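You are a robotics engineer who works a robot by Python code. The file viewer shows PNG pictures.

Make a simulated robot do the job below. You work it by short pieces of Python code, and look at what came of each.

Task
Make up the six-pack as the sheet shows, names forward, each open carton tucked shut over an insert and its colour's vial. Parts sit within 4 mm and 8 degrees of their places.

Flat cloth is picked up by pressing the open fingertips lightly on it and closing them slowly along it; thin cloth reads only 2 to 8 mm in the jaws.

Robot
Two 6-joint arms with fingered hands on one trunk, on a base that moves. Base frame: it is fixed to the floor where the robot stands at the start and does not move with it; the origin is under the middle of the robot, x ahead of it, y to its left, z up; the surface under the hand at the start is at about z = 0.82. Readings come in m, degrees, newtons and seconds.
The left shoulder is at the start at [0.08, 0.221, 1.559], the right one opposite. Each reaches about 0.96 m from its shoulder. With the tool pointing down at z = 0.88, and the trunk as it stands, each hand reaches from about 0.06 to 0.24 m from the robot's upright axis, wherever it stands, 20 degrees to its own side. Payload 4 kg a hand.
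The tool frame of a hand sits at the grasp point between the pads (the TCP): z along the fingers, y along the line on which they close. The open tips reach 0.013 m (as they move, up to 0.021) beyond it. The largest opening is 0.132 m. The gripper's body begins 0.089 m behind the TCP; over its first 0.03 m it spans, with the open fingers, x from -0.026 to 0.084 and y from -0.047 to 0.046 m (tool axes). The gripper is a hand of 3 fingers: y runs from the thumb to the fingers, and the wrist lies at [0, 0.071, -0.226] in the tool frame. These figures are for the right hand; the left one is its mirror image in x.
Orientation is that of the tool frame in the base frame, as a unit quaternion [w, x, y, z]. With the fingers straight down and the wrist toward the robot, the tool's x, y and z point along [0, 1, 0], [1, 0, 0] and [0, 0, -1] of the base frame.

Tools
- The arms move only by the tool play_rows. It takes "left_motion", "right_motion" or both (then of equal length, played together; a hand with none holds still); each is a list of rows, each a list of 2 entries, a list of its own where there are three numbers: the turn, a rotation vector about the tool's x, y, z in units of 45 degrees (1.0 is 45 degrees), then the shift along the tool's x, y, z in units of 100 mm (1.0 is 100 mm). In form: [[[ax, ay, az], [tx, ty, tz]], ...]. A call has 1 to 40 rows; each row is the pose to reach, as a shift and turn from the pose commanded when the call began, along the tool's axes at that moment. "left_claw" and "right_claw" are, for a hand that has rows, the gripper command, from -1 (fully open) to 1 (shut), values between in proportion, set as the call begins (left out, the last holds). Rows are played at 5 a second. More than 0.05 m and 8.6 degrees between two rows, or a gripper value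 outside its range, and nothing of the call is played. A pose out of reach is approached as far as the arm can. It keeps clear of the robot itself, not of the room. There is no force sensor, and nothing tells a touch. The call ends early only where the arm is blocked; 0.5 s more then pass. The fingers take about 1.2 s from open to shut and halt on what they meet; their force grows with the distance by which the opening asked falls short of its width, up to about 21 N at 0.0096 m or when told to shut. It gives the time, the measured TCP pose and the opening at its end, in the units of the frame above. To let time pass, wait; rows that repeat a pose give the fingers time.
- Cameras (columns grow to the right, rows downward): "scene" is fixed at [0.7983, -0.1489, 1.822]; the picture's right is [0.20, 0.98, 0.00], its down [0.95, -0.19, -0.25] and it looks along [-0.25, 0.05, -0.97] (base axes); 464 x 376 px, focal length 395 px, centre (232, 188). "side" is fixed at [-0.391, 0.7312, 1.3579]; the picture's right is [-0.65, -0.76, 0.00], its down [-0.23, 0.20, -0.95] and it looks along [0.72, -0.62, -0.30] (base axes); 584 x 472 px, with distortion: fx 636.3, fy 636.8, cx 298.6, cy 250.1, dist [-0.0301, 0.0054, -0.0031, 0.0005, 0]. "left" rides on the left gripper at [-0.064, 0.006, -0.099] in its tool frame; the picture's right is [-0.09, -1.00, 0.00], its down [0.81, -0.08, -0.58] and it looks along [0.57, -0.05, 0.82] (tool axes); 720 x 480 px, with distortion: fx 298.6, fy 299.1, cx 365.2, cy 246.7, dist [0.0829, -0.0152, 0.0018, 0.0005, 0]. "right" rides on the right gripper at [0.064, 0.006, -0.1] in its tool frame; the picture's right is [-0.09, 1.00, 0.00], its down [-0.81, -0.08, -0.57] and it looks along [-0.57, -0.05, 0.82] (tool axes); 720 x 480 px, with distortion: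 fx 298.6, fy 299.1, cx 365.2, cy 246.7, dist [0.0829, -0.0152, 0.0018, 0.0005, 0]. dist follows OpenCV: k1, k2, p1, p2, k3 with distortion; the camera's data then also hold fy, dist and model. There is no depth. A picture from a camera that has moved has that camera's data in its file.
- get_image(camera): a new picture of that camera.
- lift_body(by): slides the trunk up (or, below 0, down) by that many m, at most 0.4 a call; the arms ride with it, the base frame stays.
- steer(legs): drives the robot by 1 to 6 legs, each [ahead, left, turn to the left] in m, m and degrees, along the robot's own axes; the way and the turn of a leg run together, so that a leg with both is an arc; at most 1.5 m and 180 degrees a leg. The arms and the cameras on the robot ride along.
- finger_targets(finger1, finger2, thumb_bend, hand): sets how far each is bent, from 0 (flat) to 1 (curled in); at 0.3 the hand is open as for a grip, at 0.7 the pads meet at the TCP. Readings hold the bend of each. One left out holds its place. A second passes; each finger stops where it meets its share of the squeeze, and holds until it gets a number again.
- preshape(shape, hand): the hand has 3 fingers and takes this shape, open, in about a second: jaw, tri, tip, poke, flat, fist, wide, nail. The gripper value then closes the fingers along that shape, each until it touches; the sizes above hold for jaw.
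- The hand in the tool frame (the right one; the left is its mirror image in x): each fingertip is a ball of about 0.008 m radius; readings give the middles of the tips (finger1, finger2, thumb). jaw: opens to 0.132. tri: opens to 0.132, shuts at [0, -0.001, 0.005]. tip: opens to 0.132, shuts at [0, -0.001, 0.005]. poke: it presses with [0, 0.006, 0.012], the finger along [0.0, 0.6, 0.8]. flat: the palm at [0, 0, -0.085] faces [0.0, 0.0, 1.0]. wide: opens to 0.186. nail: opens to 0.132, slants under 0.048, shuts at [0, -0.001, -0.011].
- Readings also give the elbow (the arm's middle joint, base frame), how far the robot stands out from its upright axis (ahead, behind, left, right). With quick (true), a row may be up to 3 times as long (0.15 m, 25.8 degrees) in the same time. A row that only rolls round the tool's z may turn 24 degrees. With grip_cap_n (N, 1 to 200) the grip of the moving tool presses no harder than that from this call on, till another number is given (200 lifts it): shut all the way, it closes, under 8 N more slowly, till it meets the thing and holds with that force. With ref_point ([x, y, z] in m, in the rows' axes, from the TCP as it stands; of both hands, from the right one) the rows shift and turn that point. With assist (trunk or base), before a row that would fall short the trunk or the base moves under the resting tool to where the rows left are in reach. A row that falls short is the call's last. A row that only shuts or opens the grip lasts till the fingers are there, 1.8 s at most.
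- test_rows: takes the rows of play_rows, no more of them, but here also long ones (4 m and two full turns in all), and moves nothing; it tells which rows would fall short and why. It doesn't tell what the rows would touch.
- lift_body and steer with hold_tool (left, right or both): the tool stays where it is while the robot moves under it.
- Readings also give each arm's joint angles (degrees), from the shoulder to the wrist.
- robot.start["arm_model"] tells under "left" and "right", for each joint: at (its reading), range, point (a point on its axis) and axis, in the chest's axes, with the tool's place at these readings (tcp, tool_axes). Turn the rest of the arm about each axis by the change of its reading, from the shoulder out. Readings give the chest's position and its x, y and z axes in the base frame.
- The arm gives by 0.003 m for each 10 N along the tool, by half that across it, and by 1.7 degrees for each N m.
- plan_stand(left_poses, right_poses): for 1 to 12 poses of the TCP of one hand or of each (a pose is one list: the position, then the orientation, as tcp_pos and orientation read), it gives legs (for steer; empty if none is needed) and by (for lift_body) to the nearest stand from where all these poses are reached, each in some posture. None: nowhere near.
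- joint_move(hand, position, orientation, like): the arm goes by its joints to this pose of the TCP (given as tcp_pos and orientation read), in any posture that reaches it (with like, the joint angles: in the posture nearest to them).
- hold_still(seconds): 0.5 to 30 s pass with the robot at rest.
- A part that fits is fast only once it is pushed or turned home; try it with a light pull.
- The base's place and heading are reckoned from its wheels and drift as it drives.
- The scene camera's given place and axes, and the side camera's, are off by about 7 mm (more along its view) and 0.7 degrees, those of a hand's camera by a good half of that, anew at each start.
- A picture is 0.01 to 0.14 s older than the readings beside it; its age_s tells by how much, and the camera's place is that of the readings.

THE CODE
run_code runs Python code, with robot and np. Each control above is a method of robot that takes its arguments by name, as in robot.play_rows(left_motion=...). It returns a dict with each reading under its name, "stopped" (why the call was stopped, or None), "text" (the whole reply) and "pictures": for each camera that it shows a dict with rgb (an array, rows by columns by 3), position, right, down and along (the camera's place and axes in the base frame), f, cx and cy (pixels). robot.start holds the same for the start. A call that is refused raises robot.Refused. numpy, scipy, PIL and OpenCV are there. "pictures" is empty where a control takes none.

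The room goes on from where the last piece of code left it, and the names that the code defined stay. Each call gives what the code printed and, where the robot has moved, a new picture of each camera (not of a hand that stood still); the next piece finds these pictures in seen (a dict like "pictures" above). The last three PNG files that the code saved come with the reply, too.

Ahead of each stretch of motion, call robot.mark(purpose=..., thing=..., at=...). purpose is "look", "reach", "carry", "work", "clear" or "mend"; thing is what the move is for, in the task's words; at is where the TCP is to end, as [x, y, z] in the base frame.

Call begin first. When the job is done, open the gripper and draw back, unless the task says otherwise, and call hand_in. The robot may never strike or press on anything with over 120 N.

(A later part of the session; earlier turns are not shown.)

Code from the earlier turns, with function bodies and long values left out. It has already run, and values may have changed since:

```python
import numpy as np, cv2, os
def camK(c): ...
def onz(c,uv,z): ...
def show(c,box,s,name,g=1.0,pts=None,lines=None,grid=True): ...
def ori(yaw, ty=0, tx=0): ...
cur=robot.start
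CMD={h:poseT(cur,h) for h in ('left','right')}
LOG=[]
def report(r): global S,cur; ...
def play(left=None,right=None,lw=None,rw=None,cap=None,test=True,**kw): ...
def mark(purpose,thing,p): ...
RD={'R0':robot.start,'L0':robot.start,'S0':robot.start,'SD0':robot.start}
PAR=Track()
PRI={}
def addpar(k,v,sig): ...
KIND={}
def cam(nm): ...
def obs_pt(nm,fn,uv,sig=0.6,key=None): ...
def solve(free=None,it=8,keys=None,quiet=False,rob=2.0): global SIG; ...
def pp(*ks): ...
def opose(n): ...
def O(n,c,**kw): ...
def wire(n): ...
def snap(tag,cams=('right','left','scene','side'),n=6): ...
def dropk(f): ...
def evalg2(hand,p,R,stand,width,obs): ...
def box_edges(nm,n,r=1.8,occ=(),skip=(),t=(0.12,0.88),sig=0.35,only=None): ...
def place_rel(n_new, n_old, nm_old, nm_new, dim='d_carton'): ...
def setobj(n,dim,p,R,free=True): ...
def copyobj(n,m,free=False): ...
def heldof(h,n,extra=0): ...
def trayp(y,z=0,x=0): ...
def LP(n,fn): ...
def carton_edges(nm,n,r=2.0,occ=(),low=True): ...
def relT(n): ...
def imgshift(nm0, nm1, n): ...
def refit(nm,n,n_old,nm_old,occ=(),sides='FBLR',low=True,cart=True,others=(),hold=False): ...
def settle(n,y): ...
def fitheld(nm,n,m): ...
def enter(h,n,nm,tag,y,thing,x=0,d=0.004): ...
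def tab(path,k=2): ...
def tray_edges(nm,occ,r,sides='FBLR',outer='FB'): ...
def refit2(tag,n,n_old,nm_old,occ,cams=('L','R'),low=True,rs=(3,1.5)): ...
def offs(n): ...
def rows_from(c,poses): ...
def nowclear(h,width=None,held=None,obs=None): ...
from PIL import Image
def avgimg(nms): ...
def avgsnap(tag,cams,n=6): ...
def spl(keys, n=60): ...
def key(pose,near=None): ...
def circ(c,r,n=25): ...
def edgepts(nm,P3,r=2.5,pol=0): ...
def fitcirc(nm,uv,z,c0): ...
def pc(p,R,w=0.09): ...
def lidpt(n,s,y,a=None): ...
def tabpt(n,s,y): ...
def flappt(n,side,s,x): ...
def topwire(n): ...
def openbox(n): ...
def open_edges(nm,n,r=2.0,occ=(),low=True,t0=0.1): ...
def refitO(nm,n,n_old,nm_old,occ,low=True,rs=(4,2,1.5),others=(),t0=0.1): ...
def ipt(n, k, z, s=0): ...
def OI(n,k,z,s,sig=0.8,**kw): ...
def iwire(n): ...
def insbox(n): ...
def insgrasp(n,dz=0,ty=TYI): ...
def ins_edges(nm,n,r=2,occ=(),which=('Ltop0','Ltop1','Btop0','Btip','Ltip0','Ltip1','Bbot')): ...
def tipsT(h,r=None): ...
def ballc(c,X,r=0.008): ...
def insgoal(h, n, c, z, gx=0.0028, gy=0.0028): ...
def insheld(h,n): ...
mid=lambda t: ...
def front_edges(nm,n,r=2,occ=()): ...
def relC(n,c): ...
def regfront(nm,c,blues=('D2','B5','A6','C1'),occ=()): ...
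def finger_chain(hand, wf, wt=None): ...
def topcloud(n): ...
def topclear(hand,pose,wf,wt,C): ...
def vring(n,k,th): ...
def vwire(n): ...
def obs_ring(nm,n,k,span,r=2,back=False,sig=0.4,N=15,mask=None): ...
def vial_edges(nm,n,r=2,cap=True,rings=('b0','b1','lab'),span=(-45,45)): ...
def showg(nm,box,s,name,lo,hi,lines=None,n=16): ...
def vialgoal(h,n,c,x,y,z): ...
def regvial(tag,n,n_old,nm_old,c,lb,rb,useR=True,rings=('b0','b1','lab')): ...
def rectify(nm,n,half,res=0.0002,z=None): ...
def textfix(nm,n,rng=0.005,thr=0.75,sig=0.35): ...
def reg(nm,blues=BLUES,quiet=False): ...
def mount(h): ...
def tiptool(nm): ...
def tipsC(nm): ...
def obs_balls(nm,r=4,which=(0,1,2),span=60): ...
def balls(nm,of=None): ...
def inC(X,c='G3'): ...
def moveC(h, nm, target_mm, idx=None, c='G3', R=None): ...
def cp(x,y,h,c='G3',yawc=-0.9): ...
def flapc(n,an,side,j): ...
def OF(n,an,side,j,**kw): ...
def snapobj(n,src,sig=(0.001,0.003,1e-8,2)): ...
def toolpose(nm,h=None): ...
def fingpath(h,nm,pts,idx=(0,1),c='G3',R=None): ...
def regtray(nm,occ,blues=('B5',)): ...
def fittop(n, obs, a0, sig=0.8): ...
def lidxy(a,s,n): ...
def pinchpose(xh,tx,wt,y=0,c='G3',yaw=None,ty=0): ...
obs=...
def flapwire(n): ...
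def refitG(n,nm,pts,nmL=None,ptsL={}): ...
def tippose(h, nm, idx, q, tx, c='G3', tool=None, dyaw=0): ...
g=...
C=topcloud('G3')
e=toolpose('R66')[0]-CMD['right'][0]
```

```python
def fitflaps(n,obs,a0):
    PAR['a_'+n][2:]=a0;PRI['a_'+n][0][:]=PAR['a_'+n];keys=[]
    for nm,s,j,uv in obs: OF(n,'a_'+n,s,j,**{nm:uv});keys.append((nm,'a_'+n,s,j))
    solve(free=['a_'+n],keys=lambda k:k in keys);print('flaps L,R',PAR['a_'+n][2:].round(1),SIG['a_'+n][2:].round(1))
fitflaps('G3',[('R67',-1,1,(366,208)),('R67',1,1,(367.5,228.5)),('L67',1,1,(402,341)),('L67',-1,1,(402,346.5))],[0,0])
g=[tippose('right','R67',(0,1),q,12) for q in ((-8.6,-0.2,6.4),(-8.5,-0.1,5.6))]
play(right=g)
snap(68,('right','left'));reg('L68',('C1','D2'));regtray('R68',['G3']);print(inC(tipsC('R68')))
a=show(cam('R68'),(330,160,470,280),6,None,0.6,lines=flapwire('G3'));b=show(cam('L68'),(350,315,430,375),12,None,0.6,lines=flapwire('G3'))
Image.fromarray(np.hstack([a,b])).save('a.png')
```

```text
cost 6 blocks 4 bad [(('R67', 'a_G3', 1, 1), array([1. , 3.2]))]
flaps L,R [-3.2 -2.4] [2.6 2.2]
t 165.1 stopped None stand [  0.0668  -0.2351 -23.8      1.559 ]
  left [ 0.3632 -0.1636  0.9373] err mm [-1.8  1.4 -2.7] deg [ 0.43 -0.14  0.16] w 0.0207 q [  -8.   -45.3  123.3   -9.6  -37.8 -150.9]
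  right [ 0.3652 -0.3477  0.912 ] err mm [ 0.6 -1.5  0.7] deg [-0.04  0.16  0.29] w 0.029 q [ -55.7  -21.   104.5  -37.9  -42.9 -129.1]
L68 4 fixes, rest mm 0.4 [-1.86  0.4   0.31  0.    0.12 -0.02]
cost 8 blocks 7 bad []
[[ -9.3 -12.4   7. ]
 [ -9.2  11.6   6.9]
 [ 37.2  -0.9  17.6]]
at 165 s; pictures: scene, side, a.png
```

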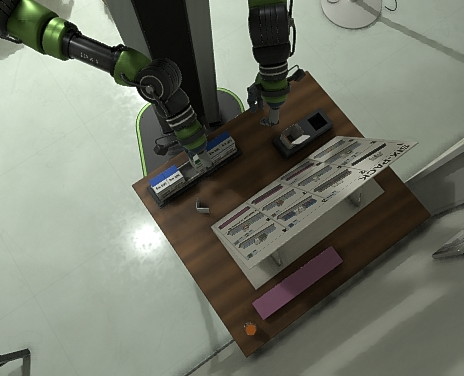

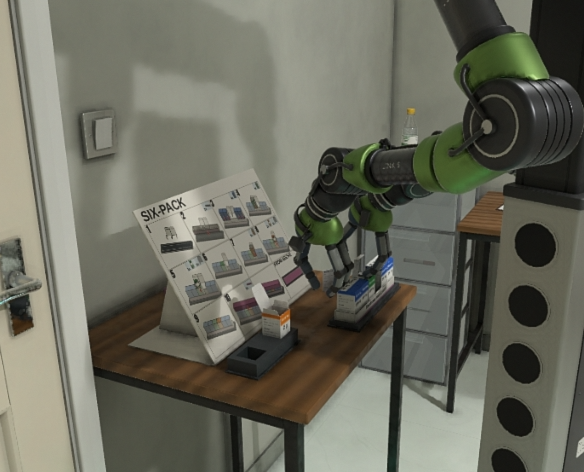

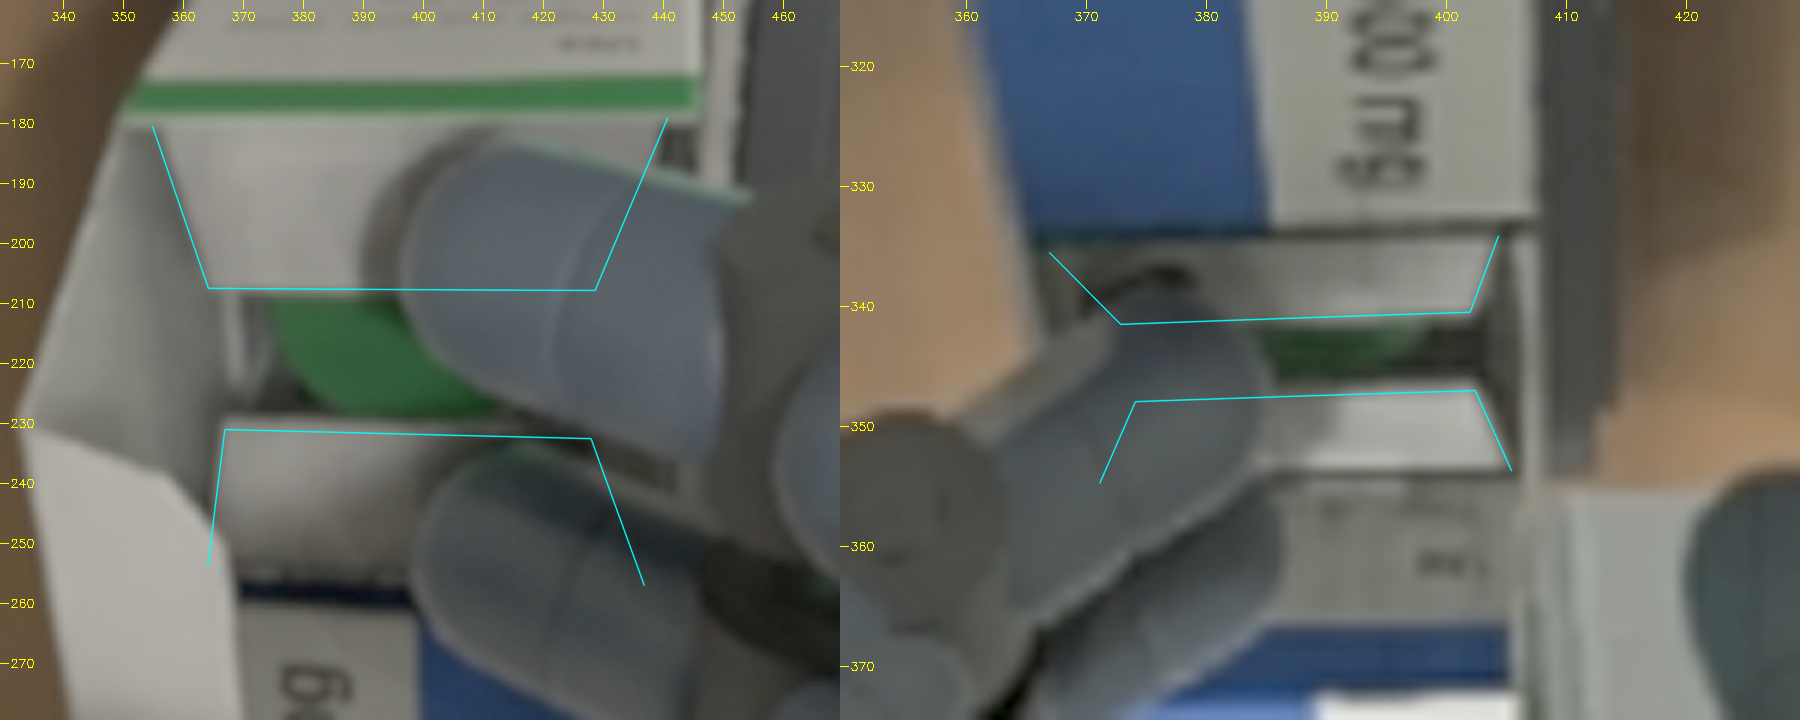

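```python
def ft(h,**kw):
    r=robot.finger_targets(hand=h,**kw);LOG.append(r);report(r);print(r[h+'_bend'],r[h+'_fingertips']);return r
def tiptool(nm):
    h=KIND[nm];T=np.array(RD[nm][h+'_fingertips']);T[:,0]=np.array([0.012,-0.012,0])*(1 if h=='right' else -1)
    z0=np.array([0.0052,0.0052,0.004]);T[:,2]=np.where(np.abs(T[:,2]-z0)<0.0013,z0,T[:,2]);return T
mark('work','lid of the green carton',CMD['right'][0])
ft('right',thumb_bend=0.72)
snap(69,('right','left'));reg('L69',('C1','D2'));regtray('R69',['G3']);print(inC(tipsC('R69')))
PAR['a_G3'][:2]=[52,67]
a=show(cam('R69'),(320,160,470,310),6,None,0.6,lines=topwire('G3')[:2]+wire('G3')[1:2]);b=show(cam('L69'),(345,320,435,410),10,None,0.6,lines=topwire('G3')[:2])
Image.fromarray(np.hstack([a,b])).save('a.png')
```

```text
t 166.0 stopped None stand [  0.0668  -0.2351 -23.8      1.5589]
  left [ 0.3632 -0.1636  0.9373] err mm [-1.8  1.4 -2.7] deg [ 0.43 -0.14  0.25] w 0.0207 q [  -8.   -45.3  123.3   -9.6  -37.8 -150.9]
  right [ 0.3638 -0.3481  0.9124] err mm [-0.8 -1.9  1.1] deg [0.04 0.22 0.45] w 0.0313 q [ -55.7  -21.   104.5  -37.8  -43.  -129.2]
[0.61, 0.61, 0.62] [[0.0115, 0.0219, 0.0046], [-0.0126, 0.0224, 0.0052], [-0.0002, -0.0216, 0.004]]
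L69 4 fixes, rest mm 0.4 [-1.89  0.4   0.31  0.    0.13 -0.02]
cost 7 blocks 7 bad []
[[ -8.4 -12.4   7.3]
 [ -8.6  11.6   7.1]
 [ 34.2  -0.8  16.9]]
at 166 s; pictures: scene, side, a.png
```

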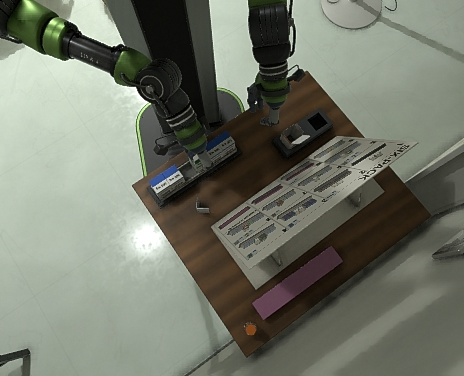

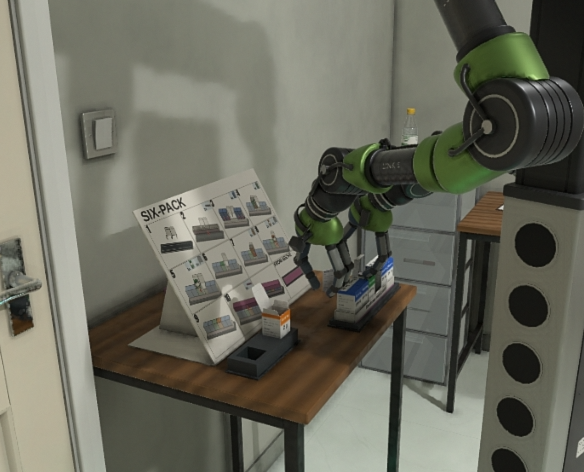

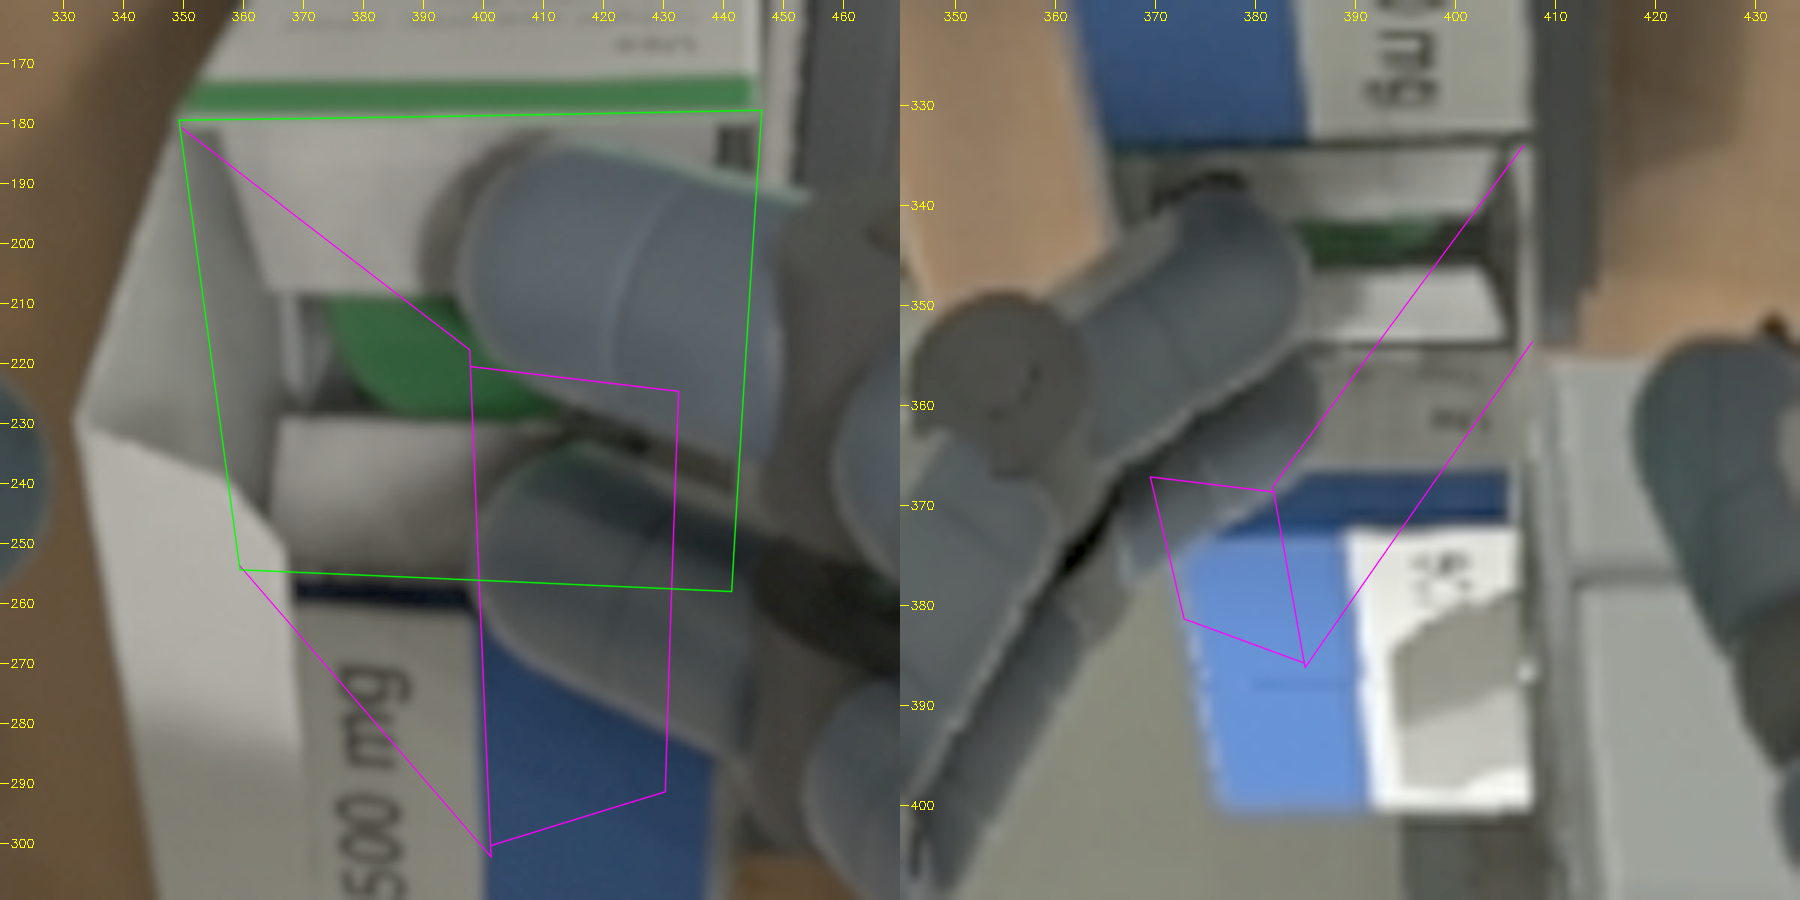

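```python
print(cur['text'])
r=robot.get_image(camera='right');print({k:r[k] for k in r if k in('time','right_width','right_bend','right_fingertips')})
```

```text
time: 166.0
left_tcp_pos: [0.3983, -0.0024, 0.9373]
left_orientation: [0.052, 0.775, -0.626, 0.065]
left_width: 0.0207
left_shape: jaw
left_bend: [0.63, 0.64, 0.64]
left_fingertips: [[-0.0127, 0.0199, 0.006], [0.0124, 0.019, 0.0041], [-0.0003, -0.0195, 0.0045]]
left_joint angles: [-8.0, -45.3, 0.0, 123.3, -9.6, -37.8, -150.9]
left_elbow: [-0.0017, 0.0653, 1.2682]
right_tcp_pos: [0.4736, -0.1709, 0.9124]
right_orientation: [-0.086, 0.832, -0.546, 0.056]
right_width: 0.0313
right_shape: fingers
right_bend: [0.61, 0.61, 0.62]
right_fingertips: [[0.0115, 0.0219, 0.0046], [-0.0126, 0.0224, 0.0052], [-0.0002, -0.0216, 0.004]]
right_joint angles: [-55.7, -21.0, 0.0, 104.5, -37.8, -43.0, -129.2]
right_elbow: [0.1817, -0.4903, 1.1974]
trunk travel left (down, up): [-0.812, 0.028]
robot x, y, heading: [0.1563, -0.1879, 0.1]
stands out: [0.374, 0.29, 0.31, 0.376]
chest position: [0.1553, -0.1889, 1.5589]
chest axes: [[1.0, -0.0025, 0.0002], [0.0025, 1.0, 0.0], [-0.0002, 0.0, 1.0]]
{}
at 166 s; pictures: none, as the robot has not moved
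```

```python
g=(CMD['right'][0]+[0,0,0.001],CMD['right'][1])
r=play(right=[g],cap=8);print(r['right_bend'],r['right_fingertips'])
if r['right_bend'][2]<0.66: ft('right',thumb_bend=0.72)
snap(70,('right','left'));reg('L70',('C1','D2'));regtray('R70',['G3']);print(inC(tipsC('R70')))
a=show(cam('R70'),(320,160,470,310),6,None,0.6,lines=topwire('G3')[:2]+wire('G3')[1:2]);b=show(cam('L70'),(345,320,435,410),10,None,0.6,lines=topwire('G3')[:2])
Image.fromarray(np.hstack([a,b])).save('a.png')
```

```text
t 166.8 stopped None stand [  0.0668  -0.2351 -23.8      1.5589]
  left [ 0.3633 -0.1635  0.9373] err mm [-1.7  1.5 -2.7] deg [ 0.43 -0.14  0.25] w 0.0207 q [  -8.   -45.3  123.3   -9.6  -37.8 -150.9]
  right [ 0.3656 -0.3481  0.9127] err mm [ 1.1 -1.9  0.4] deg [0.06 0.22 0.3 ] w 0.0228 q [ -55.6  -20.9  104.4  -37.8  -43.  -129.2]
[0.61, 0.61, 0.68] [[0.0124, 0.0227, 0.0048], [-0.0116, 0.0234, 0.0048], [-0.0014, -0.0136, 0.004]]
L70 4 fixes, rest mm 0.4 [-2.04  0.46  0.3   0.01  0.13 -0.02]
cost 9 blocks 7 bad []
[[ -8.3 -12.    7.1]
 [ -8.7  12.    6.9]
 [ 27.2  -0.4  15.4]]
at 167 s; pictures: scene, right, side, a.png
```

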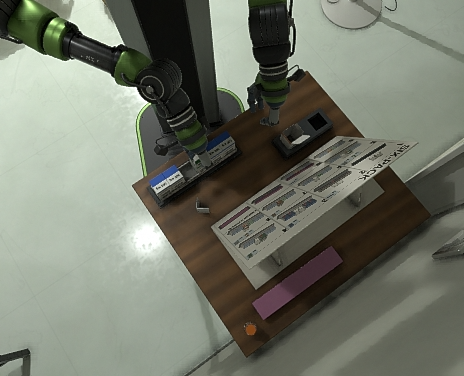

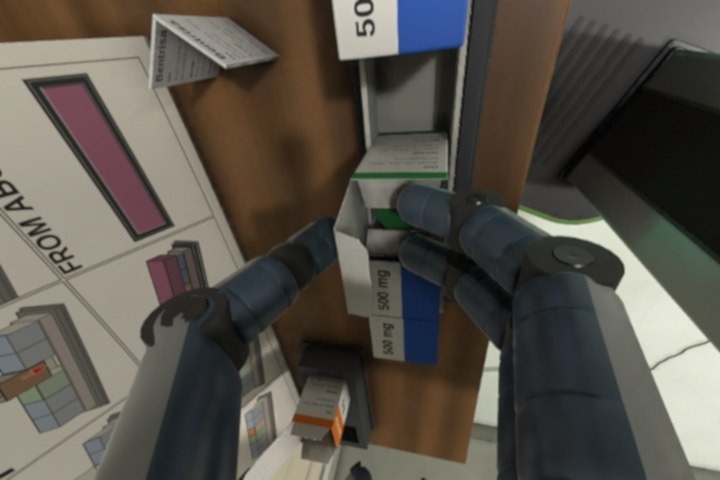

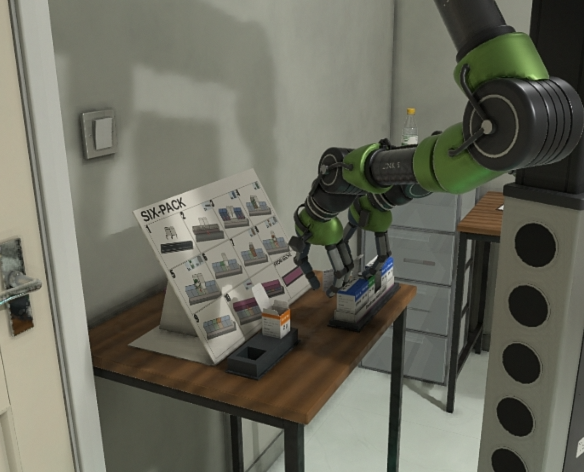

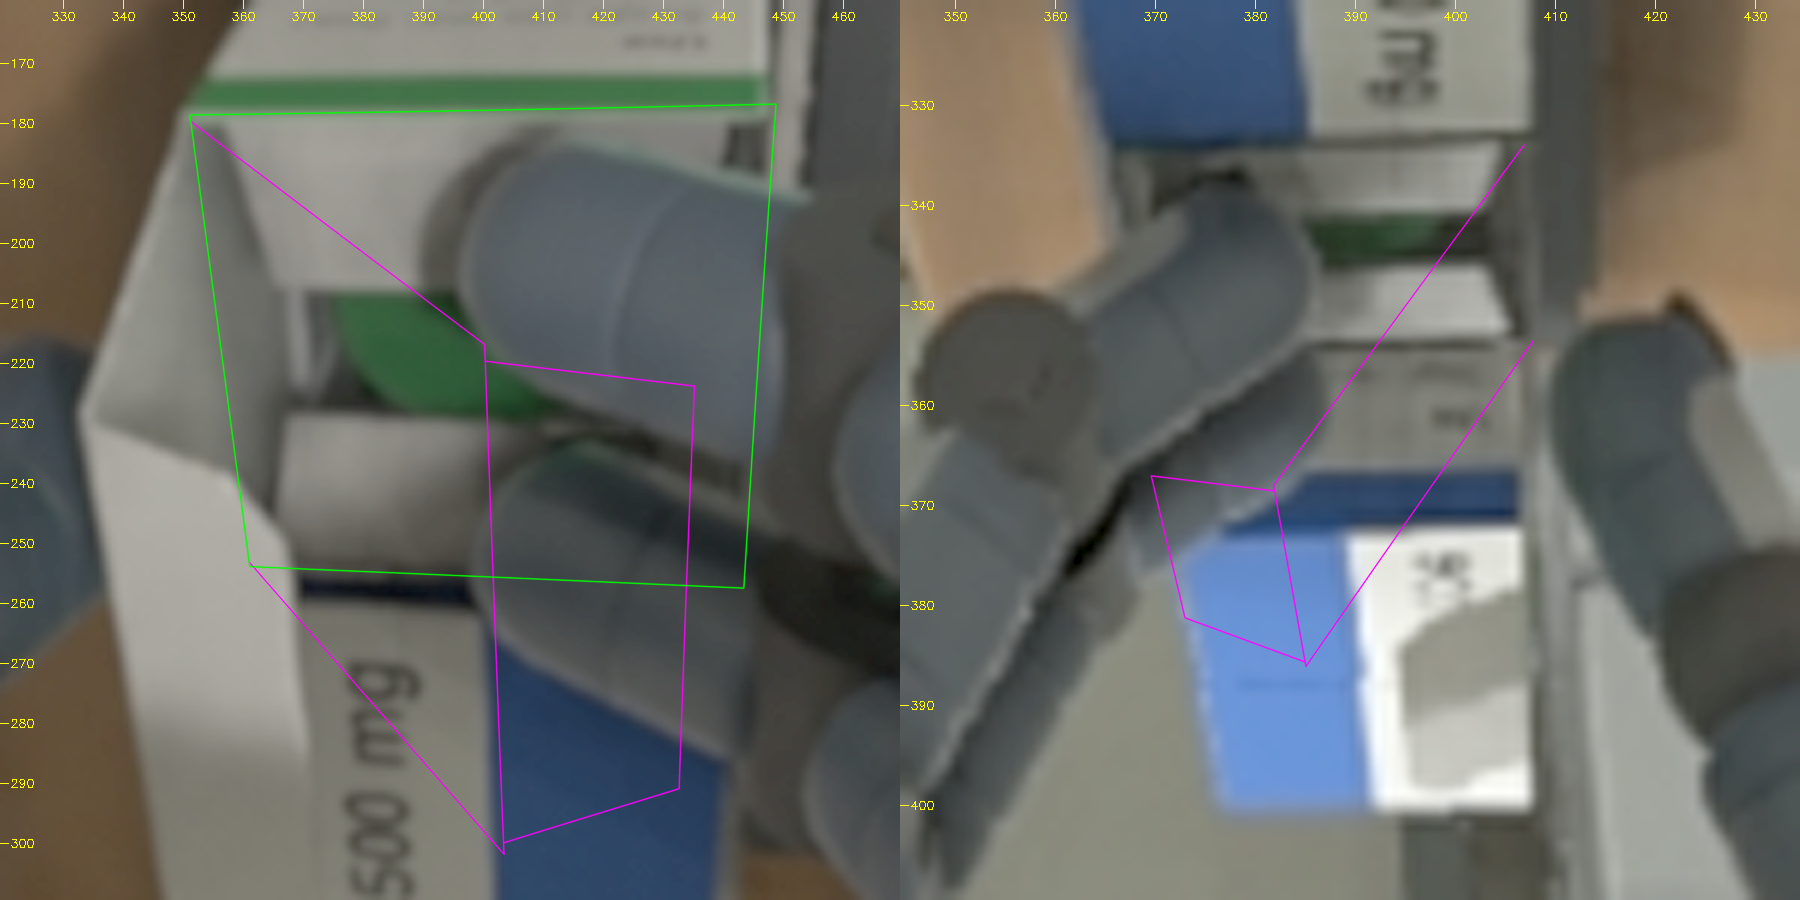

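```python
im=robot.get_image(camera='left');print(im['text'][:300]);d=np.abs(im['pictures']['left']['rgb'].astype(float)-cam('L70')['rgb'])[340:400,400:440].mean();print('change',d)
if d<6: ft('right',thumb_bend=0.72)
snap(71,('right','left'));reg('L71',('C1','D2'));regtray('R71',['G3']);print(inC(tipsC('R71')))
a=show(cam('R71'),(320,160,470,310),6,None,0.6,lines=topwire('G3')[:2]+wire('G3')[1:2]);b=show(cam('L71'),(345,320,435,410),10,None,0.6,lines=topwire('G3')[:2])
Image.fromarray(np.hstack([a,b])).save('a.png')
```

```text
taken
change 4.370416666666666
t 167.7 stopped None stand [  0.0668  -0.2351 -23.8      1.5589]
  left [ 0.3632 -0.1636  0.9373] err mm [-1.8  1.4 -2.7] deg [ 0.43 -0.14  0.25] w 0.0207 q [  -8.   -45.3  123.3   -9.6  -37.8 -150.9]
  right [ 0.3658 -0.348   0.9128] err mm [ 1.2 -1.8  0.5] deg [0.11 0.12 0.4 ] w 0.0165 q [ -55.6  -20.9  104.4  -37.8  -43.  -129.2]
[0.61, 0.61, 0.72] [[0.0124, 0.0227, 0.0048], [-0.0116, 0.0234, 0.0048], [-0.0001, -0.0058, 0.0019]]
L71 4 fixes, rest mm 0.4 [-2.    0.49  0.29  0.01  0.13 -0.02]
cost 8 blocks 6 bad []
[[ -8.2 -11.9   7. ]
 [ -8.6  12.1   6.8]
 [ 19.2  -0.2  15.8]]
at 168 s; pictures: scene, right, side, a.png
```

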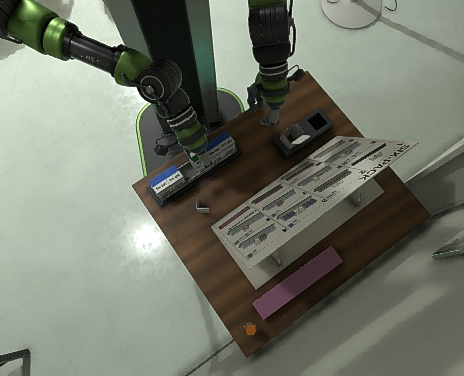

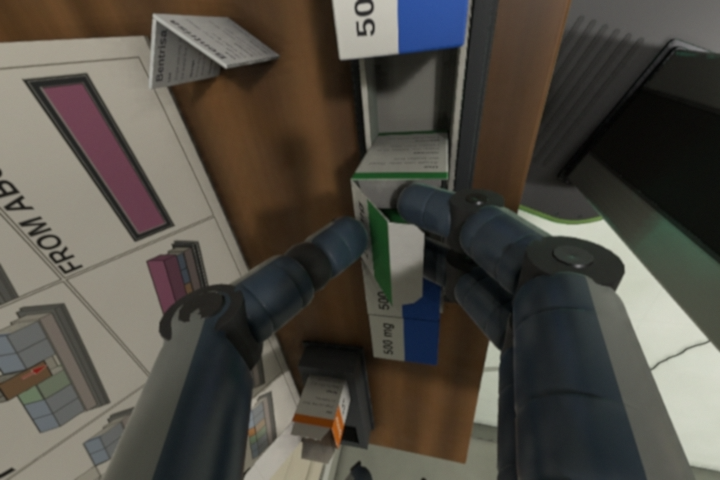

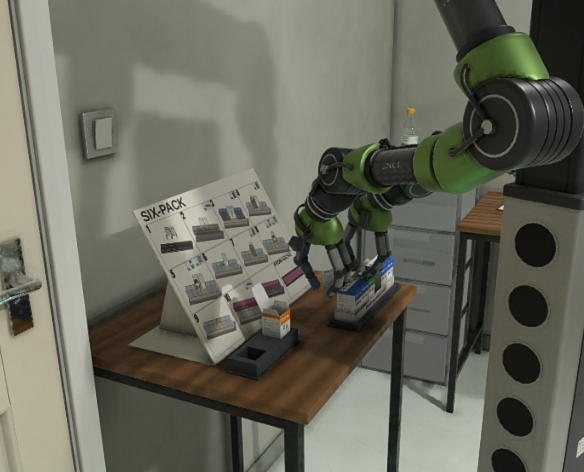

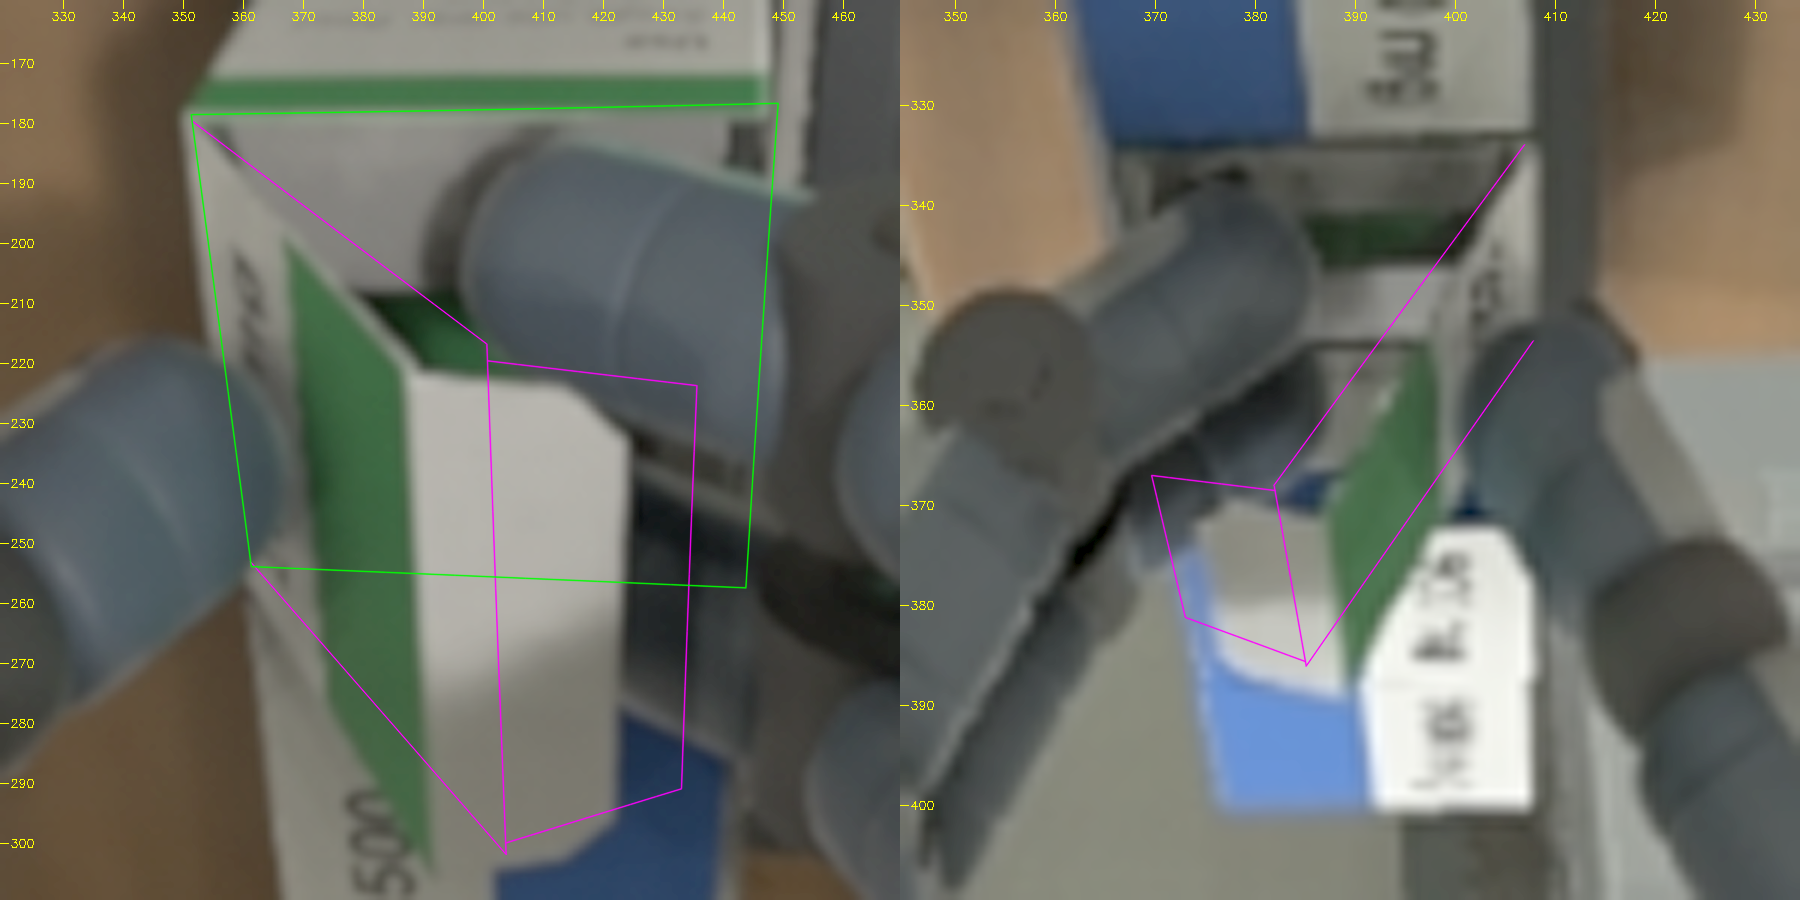

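```python
fittop('G3',[('R71','c',-1,(388.5,221)),('R71','c',1,(391.5,305.5)),('R71','k',-1,(414,223.5)),('R71','t',-1,(424.5,232.5)),('R71','t',1,(422,297)),('L71','c',1,(387,371.3)),('L71','c',-1,(389,389.3))],[58,67])
ft('right',thumb_bend=0.745)
snap(72,('right','left'));reg('L72',('C1','D2'));regtray('R72',['G3']);print(inC(tipsC('R72')))
PAR['a_G3'][0]=47
a=show(cam('R72'),(320,160,470,310),6,None,0.6,lines=topwire('G3')[:2]+wire('G3')[1:2]);b=show(cam('L72'),(345,320,435,410),10,None,0.6,lines=topwire('G3')[:2])
Image.fromarray(np.hstack([a,b])).save('a.png')
```

```text
cost 10 blocks 7 bad []
lid, tab [58.9 63.4] [0.2 1.8]
t 168.6 stopped None stand [  0.0668  -0.2351 -23.8      1.5589]
  left [ 0.3632 -0.1635  0.9373] err mm [-1.8  1.5 -2.7] deg [ 0.43 -0.14  0.25] w 0.0207 q [  -8.   -45.3  123.3   -9.6  -37.8 -150.9]
  right [ 0.3658 -0.348   0.9128] err mm [ 1.2 -1.8  0.5] deg [0.11 0.12 0.4 ] w 0.0133 q [ -55.6  -20.9  104.4  -37.8  -43.  -129.2]
[0.61, 0.61, 0.74] [[0.0124, 0.0227, 0.0048], [-0.0116, 0.0234, 0.0048], [0.0, -0.0023, 0.0017]]
L72 4 fixes, rest mm 0.4 [-2.    0.49  0.29  0.01  0.13 -0.02]
cost 9 blocks 7 bad []
[[ -8.2 -11.9   7.1]
 [ -8.6  12.1   6.9]
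 [ 15.7  -0.1  15.5]]
at 169 s; pictures: scene, side, a.png
```

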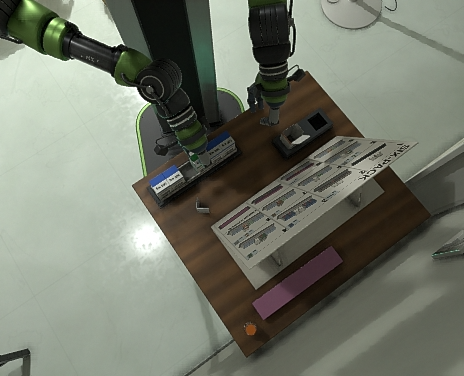

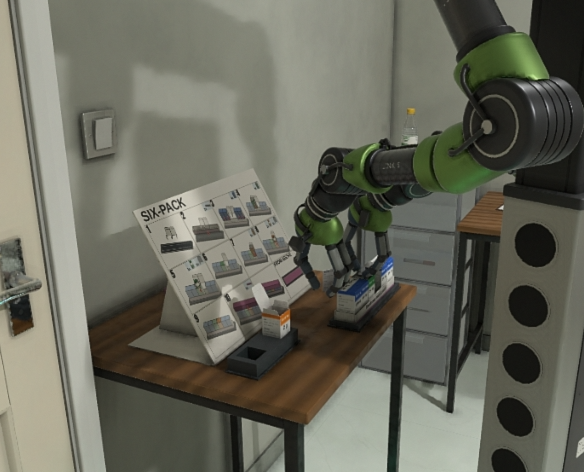

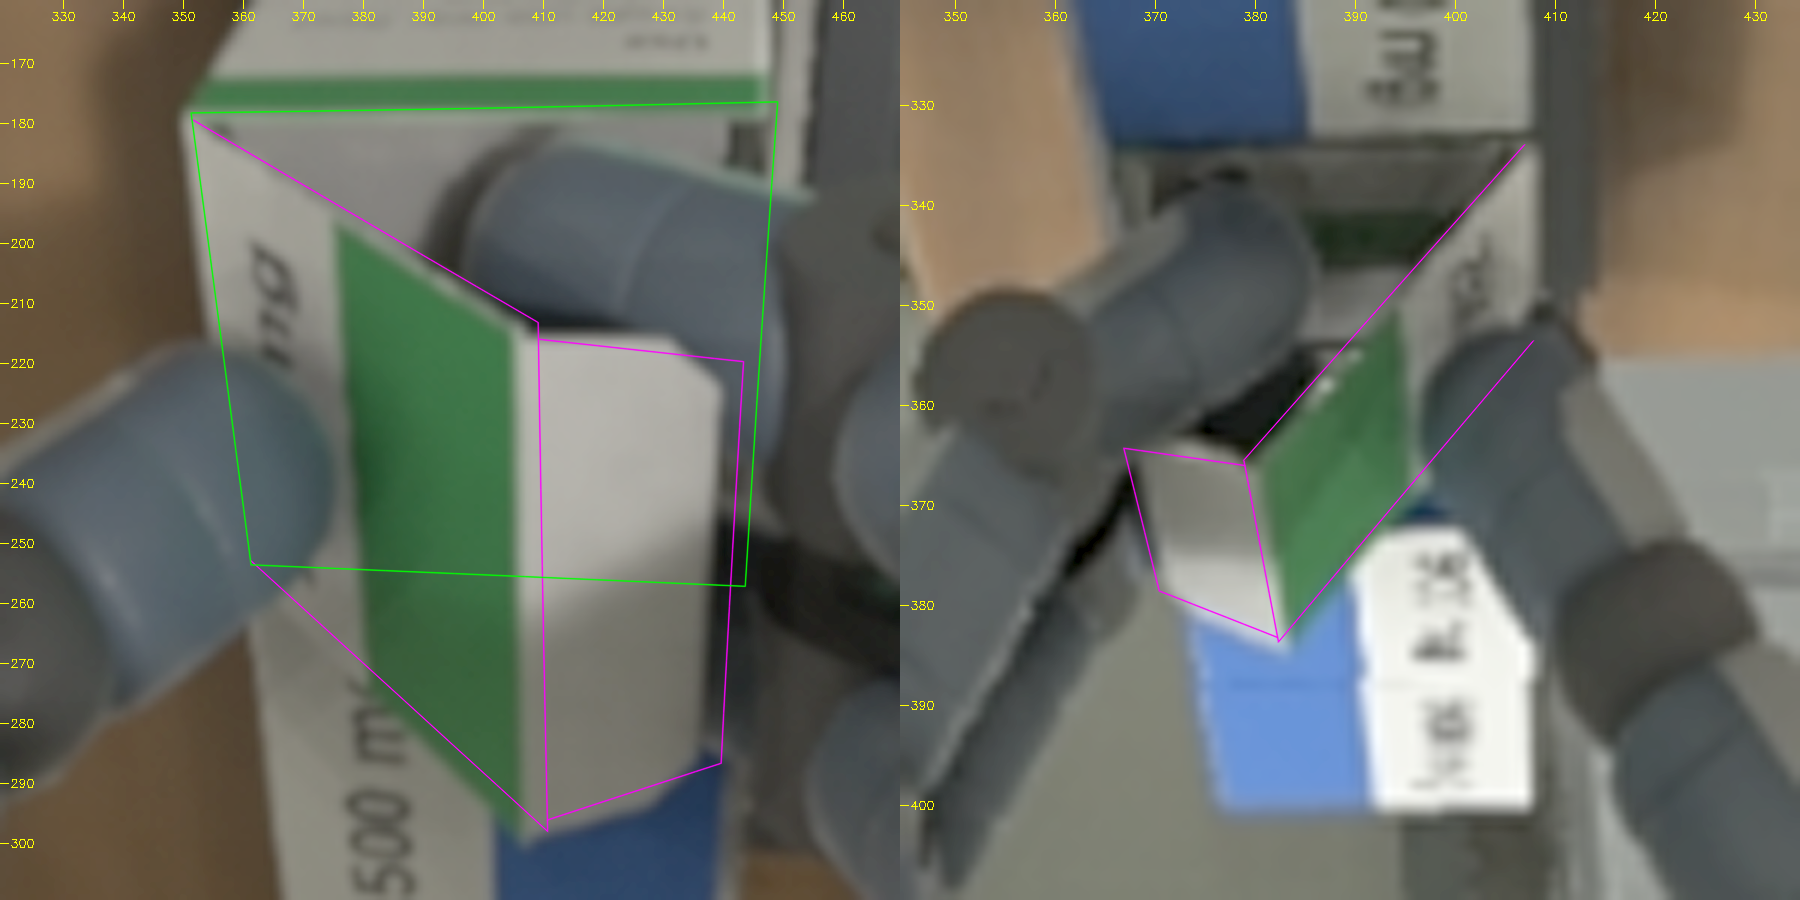

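```python
import inspect
print(PAR['a_G3'],PAR['top'],inC(tipsC('R72')), key(CMD['right'],180), tiptool('R72'))
show(cam('L72'),(325,300,455,430),7,'a.png',0.7,lines=topwire('G3')+balls('L72','R72'))
show(cam('L72'),(325,300,455,430),7,'b.png',0.7)
show(cam('R72'),(200,100,560,400),2.6,'c.png',0.7)
```

```text
[47.     63.3518  0.      0.    ] [0.0374 0.011  0.0125] [[ -8.2 -11.9   7.1]
 [ -8.6  12.1   6.9]
 [ 15.7  -0.1  15.5]] [np.float64(0.36451798755351755), np.float64(-0.3461861596855875), np.float64(0.9122891643213314), np.float64(179.10000000000002), np.float64(-1.206320235980137e-16), np.float64(12.000000000000004)] [[ 0.012   0.0227  0.0052]
 [-0.012   0.0234  0.0052]
 [ 0.     -0.0023  0.0017]]
at 169 s; pictures: a.png, b.png, c.png
```

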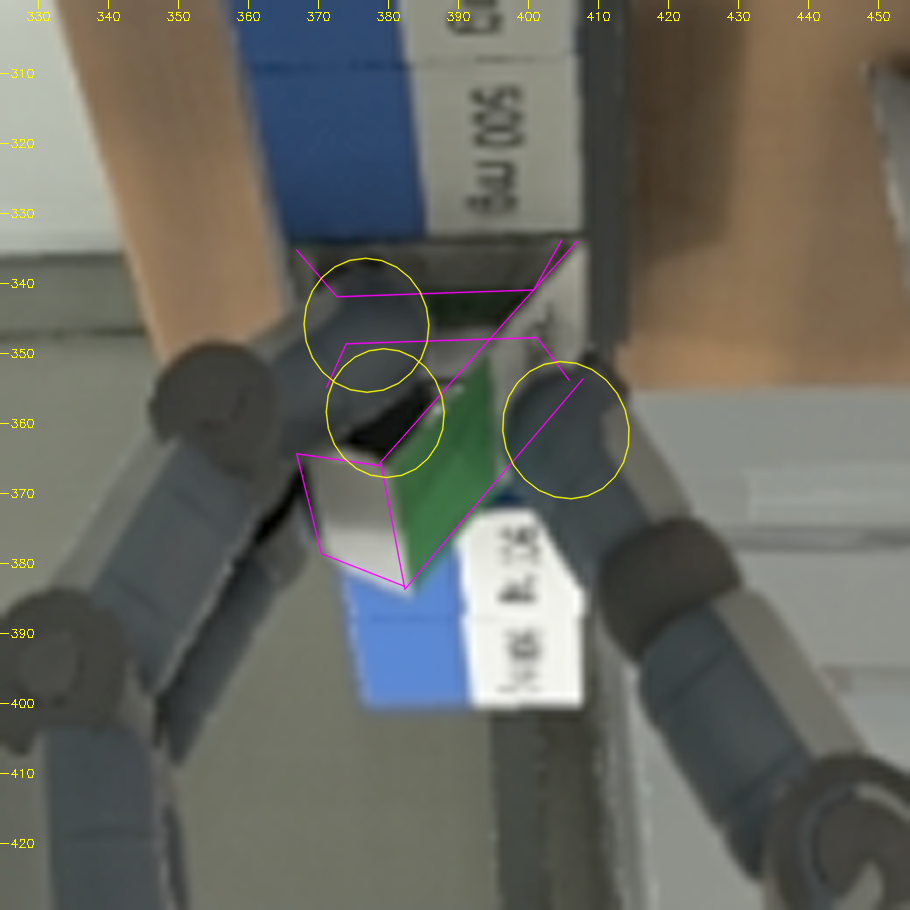

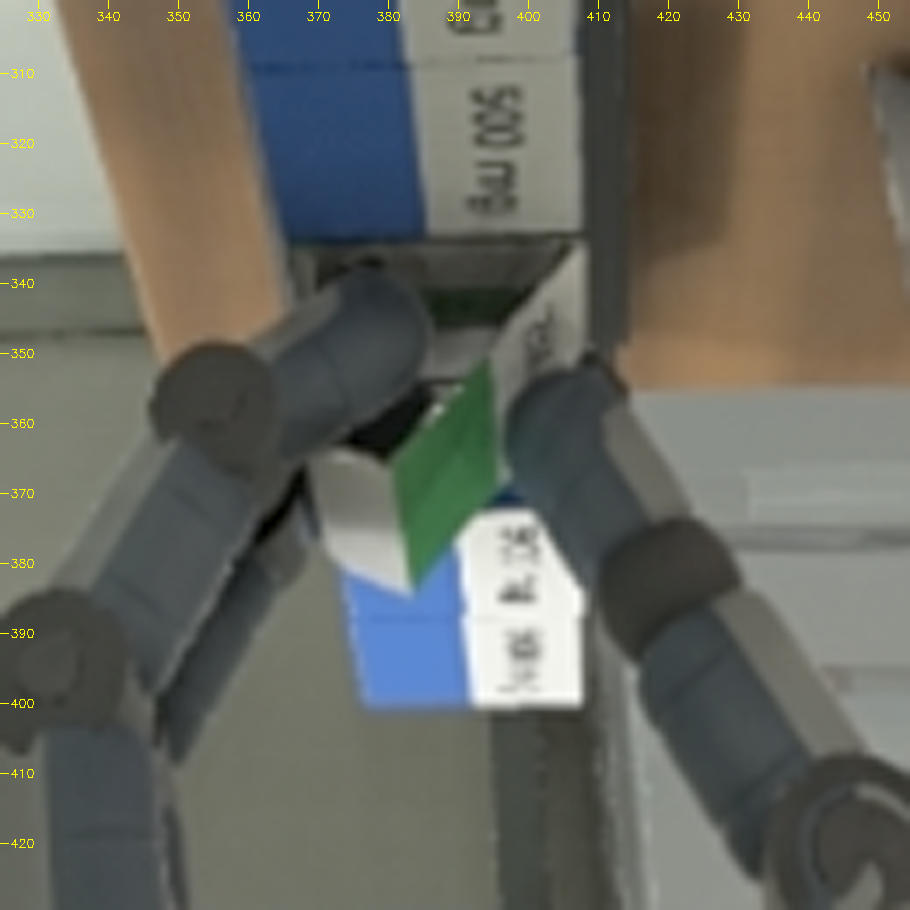

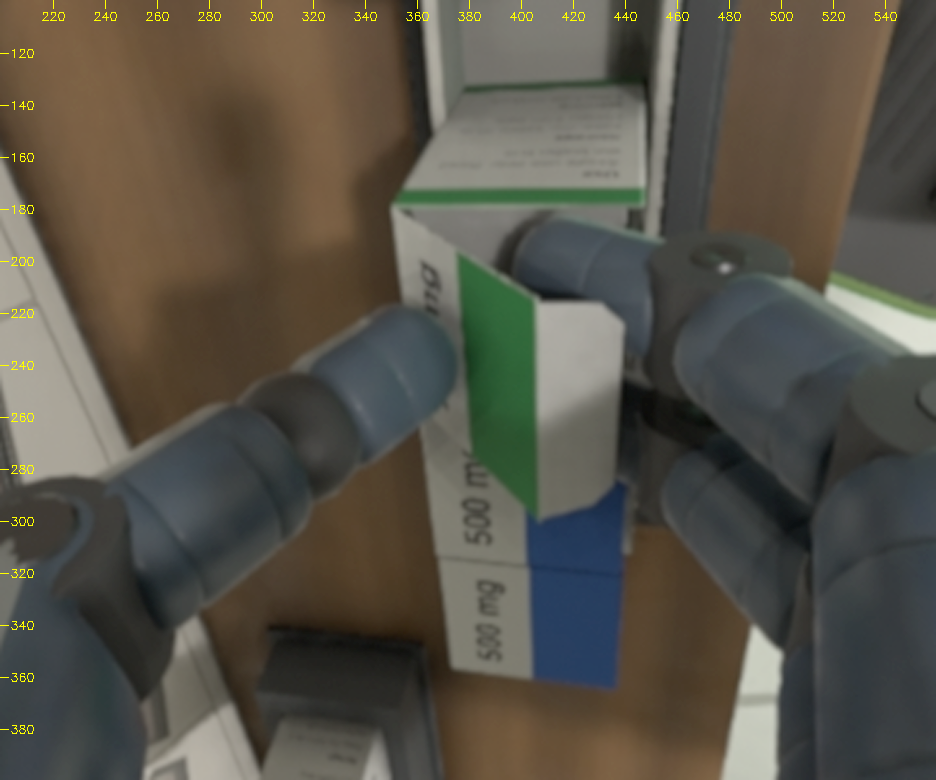

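```python
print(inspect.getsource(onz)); 
def ray(c,uv):
    X=onz(c,uv,0.5);X=np.array(X).reshape(-1)[:3];d=X-c['position'];return c['position'],d/np.linalg.norm(d)
def onyC(nm,uv,ymm,c='G3'):
    o,d=ray(cam(nm),uv);p,R=opose(c);n=R[:,1];t=((p+n*ymm/1000-o)@n)/(d@n);return inC(o+t*d,c)
for y in (19,21,23): print('L knuckle',onyC('L72',(355.5,357.5),y),'L prox',onyC('L72',(332,394),y),'thumb knuckle',onyC('L72',(420,382),y-12))
for y in (-19,-21,-23): print('R knuckle',onyC('R72',(476,199),y),onyC('R72',(560,252),y))
print(inC(tabpt('G3',0.011,0)),inC(lidpt('G3',0.0374,0)))
print([k for k in cur.keys()])
```

```text
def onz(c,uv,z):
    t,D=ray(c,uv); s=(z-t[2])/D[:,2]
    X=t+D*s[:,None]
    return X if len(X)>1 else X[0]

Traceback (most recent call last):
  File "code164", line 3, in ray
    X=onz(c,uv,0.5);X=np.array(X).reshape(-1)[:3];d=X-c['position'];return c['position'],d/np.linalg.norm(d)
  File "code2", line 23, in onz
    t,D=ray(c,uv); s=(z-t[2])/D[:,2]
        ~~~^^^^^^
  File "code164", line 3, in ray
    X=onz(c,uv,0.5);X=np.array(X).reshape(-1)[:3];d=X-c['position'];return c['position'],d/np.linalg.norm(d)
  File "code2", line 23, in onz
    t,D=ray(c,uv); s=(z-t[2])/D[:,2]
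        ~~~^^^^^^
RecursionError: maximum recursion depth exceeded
at 169 s; pictures: none, as the robot has not moved
```

```python
import linecache,re
hits=[]
for k in list(linecache.cache):
    if k.startswith('code'):
        src=''.join(linecache.getlines(k))
        if re.search(r'^def ray\(',src,re.M): hits.append(k)
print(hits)
src=''.join(linecache.getlines('code2'));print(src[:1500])
```

```text
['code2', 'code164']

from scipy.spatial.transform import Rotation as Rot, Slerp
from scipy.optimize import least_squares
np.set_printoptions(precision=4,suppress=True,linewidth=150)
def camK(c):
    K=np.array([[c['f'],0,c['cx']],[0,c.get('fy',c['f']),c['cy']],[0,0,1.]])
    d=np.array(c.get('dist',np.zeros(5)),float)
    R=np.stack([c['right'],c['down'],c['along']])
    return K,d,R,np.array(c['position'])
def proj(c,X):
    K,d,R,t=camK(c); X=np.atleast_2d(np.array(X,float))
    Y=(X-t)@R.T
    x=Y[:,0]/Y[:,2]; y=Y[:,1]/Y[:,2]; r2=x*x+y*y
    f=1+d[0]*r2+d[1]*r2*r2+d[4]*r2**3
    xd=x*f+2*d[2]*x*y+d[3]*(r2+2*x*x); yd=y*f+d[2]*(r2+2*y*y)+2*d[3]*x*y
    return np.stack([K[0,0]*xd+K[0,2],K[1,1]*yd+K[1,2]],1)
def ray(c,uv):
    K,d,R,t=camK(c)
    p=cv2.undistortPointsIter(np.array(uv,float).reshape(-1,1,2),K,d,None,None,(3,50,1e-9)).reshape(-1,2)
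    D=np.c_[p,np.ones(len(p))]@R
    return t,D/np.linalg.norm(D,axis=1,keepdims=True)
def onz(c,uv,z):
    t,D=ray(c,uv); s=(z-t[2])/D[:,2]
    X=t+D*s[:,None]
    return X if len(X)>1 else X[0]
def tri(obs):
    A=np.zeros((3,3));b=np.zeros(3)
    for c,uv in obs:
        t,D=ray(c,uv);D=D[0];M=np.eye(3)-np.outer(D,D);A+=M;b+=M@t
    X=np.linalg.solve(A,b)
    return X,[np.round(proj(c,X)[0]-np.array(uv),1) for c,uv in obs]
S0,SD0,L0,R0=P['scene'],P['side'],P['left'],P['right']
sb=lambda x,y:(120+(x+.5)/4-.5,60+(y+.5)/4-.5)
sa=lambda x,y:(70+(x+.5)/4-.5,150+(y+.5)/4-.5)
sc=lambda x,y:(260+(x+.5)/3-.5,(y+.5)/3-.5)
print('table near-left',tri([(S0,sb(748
at 169 s; pictures: none, as the robot has not moved
```

```python
def ray(c,uv):
    K,d,R,t=camK(c)
    p=cv2.undistortPointsIter(np.array(uv,float).reshape(-1,1,2),K,d,None,None,(3,50,1e-9)).reshape(-1,2)
    D=np.c_[p,np.ones(len(p))]@R
    return t,D/np.linalg.norm(D,axis=1,keepdims=True)
def onyC(nm,uv,ymm,c='G3'):
    o,d=ray(cam(nm),uv);d=d[0];p,R=opose(c);n=R[:,1];t=((p+n*ymm/1000-o)@n)/(d@n);return inC(o+t*d,c)
for y in (19,21,23): print('L knuckle',onyC('L72',(355.5,357.5),y),'L prox',onyC('L72',(332,394),y),'thumb knuckle',onyC('L72',(420,382),y-12))
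for y in (-19,-21,-23): print('R knuckle',onyC('R72',(476,199),y),onyC('R72',(560,252),y))
print(inC(tabpt('G3',0.011,0)),inC(lidpt('G3',0.0374,0)))
print([k for k in cur.keys()])
```

```text
L knuckle [-26.4  19.   20.2] L prox [-43.8  19.   48.5] thumb knuckle [26.2  7.  36.4]
L knuckle [-26.1  21.   21.1] L prox [-43.4  21.   49.2] thumb knuckle [26.1  9.  37.2]
L knuckle [-25.8  23.   22.1] L prox [-42.9  23.   50. ] thumb knuckle [26. 11. 38.]
R knuckle [-26.8 -19.   18.7] [-42.4 -19.   46. ]
R knuckle [-26.2 -21.   22.7] [-41.2 -21.   48.8]
R knuckle [-25.7 -23.   26.7] [-39.9 -23.   51.6]
[-17.1   0.   24.2] [-6.6  0.  27.4]
['stopped', 'text', 'time', 'left_tcp_pos', 'left_orientation', 'left_width', 'left_shape', 'left_bend', 'left_fingertips', 'left_joint angles', 'left_elbow', 'right_tcp_pos', 'right_orientation', 'right_width', 'right_shape', 'right_bend', 'right_fingertips', 'right_joint angles', 'right_elbow', 'trunk travel left (down, up)', 'robot x, y, heading', 'stands out', 'chest position', 'chest axes', 'pictures']
at 169 s; pictures: none, as the robot has not moved
```

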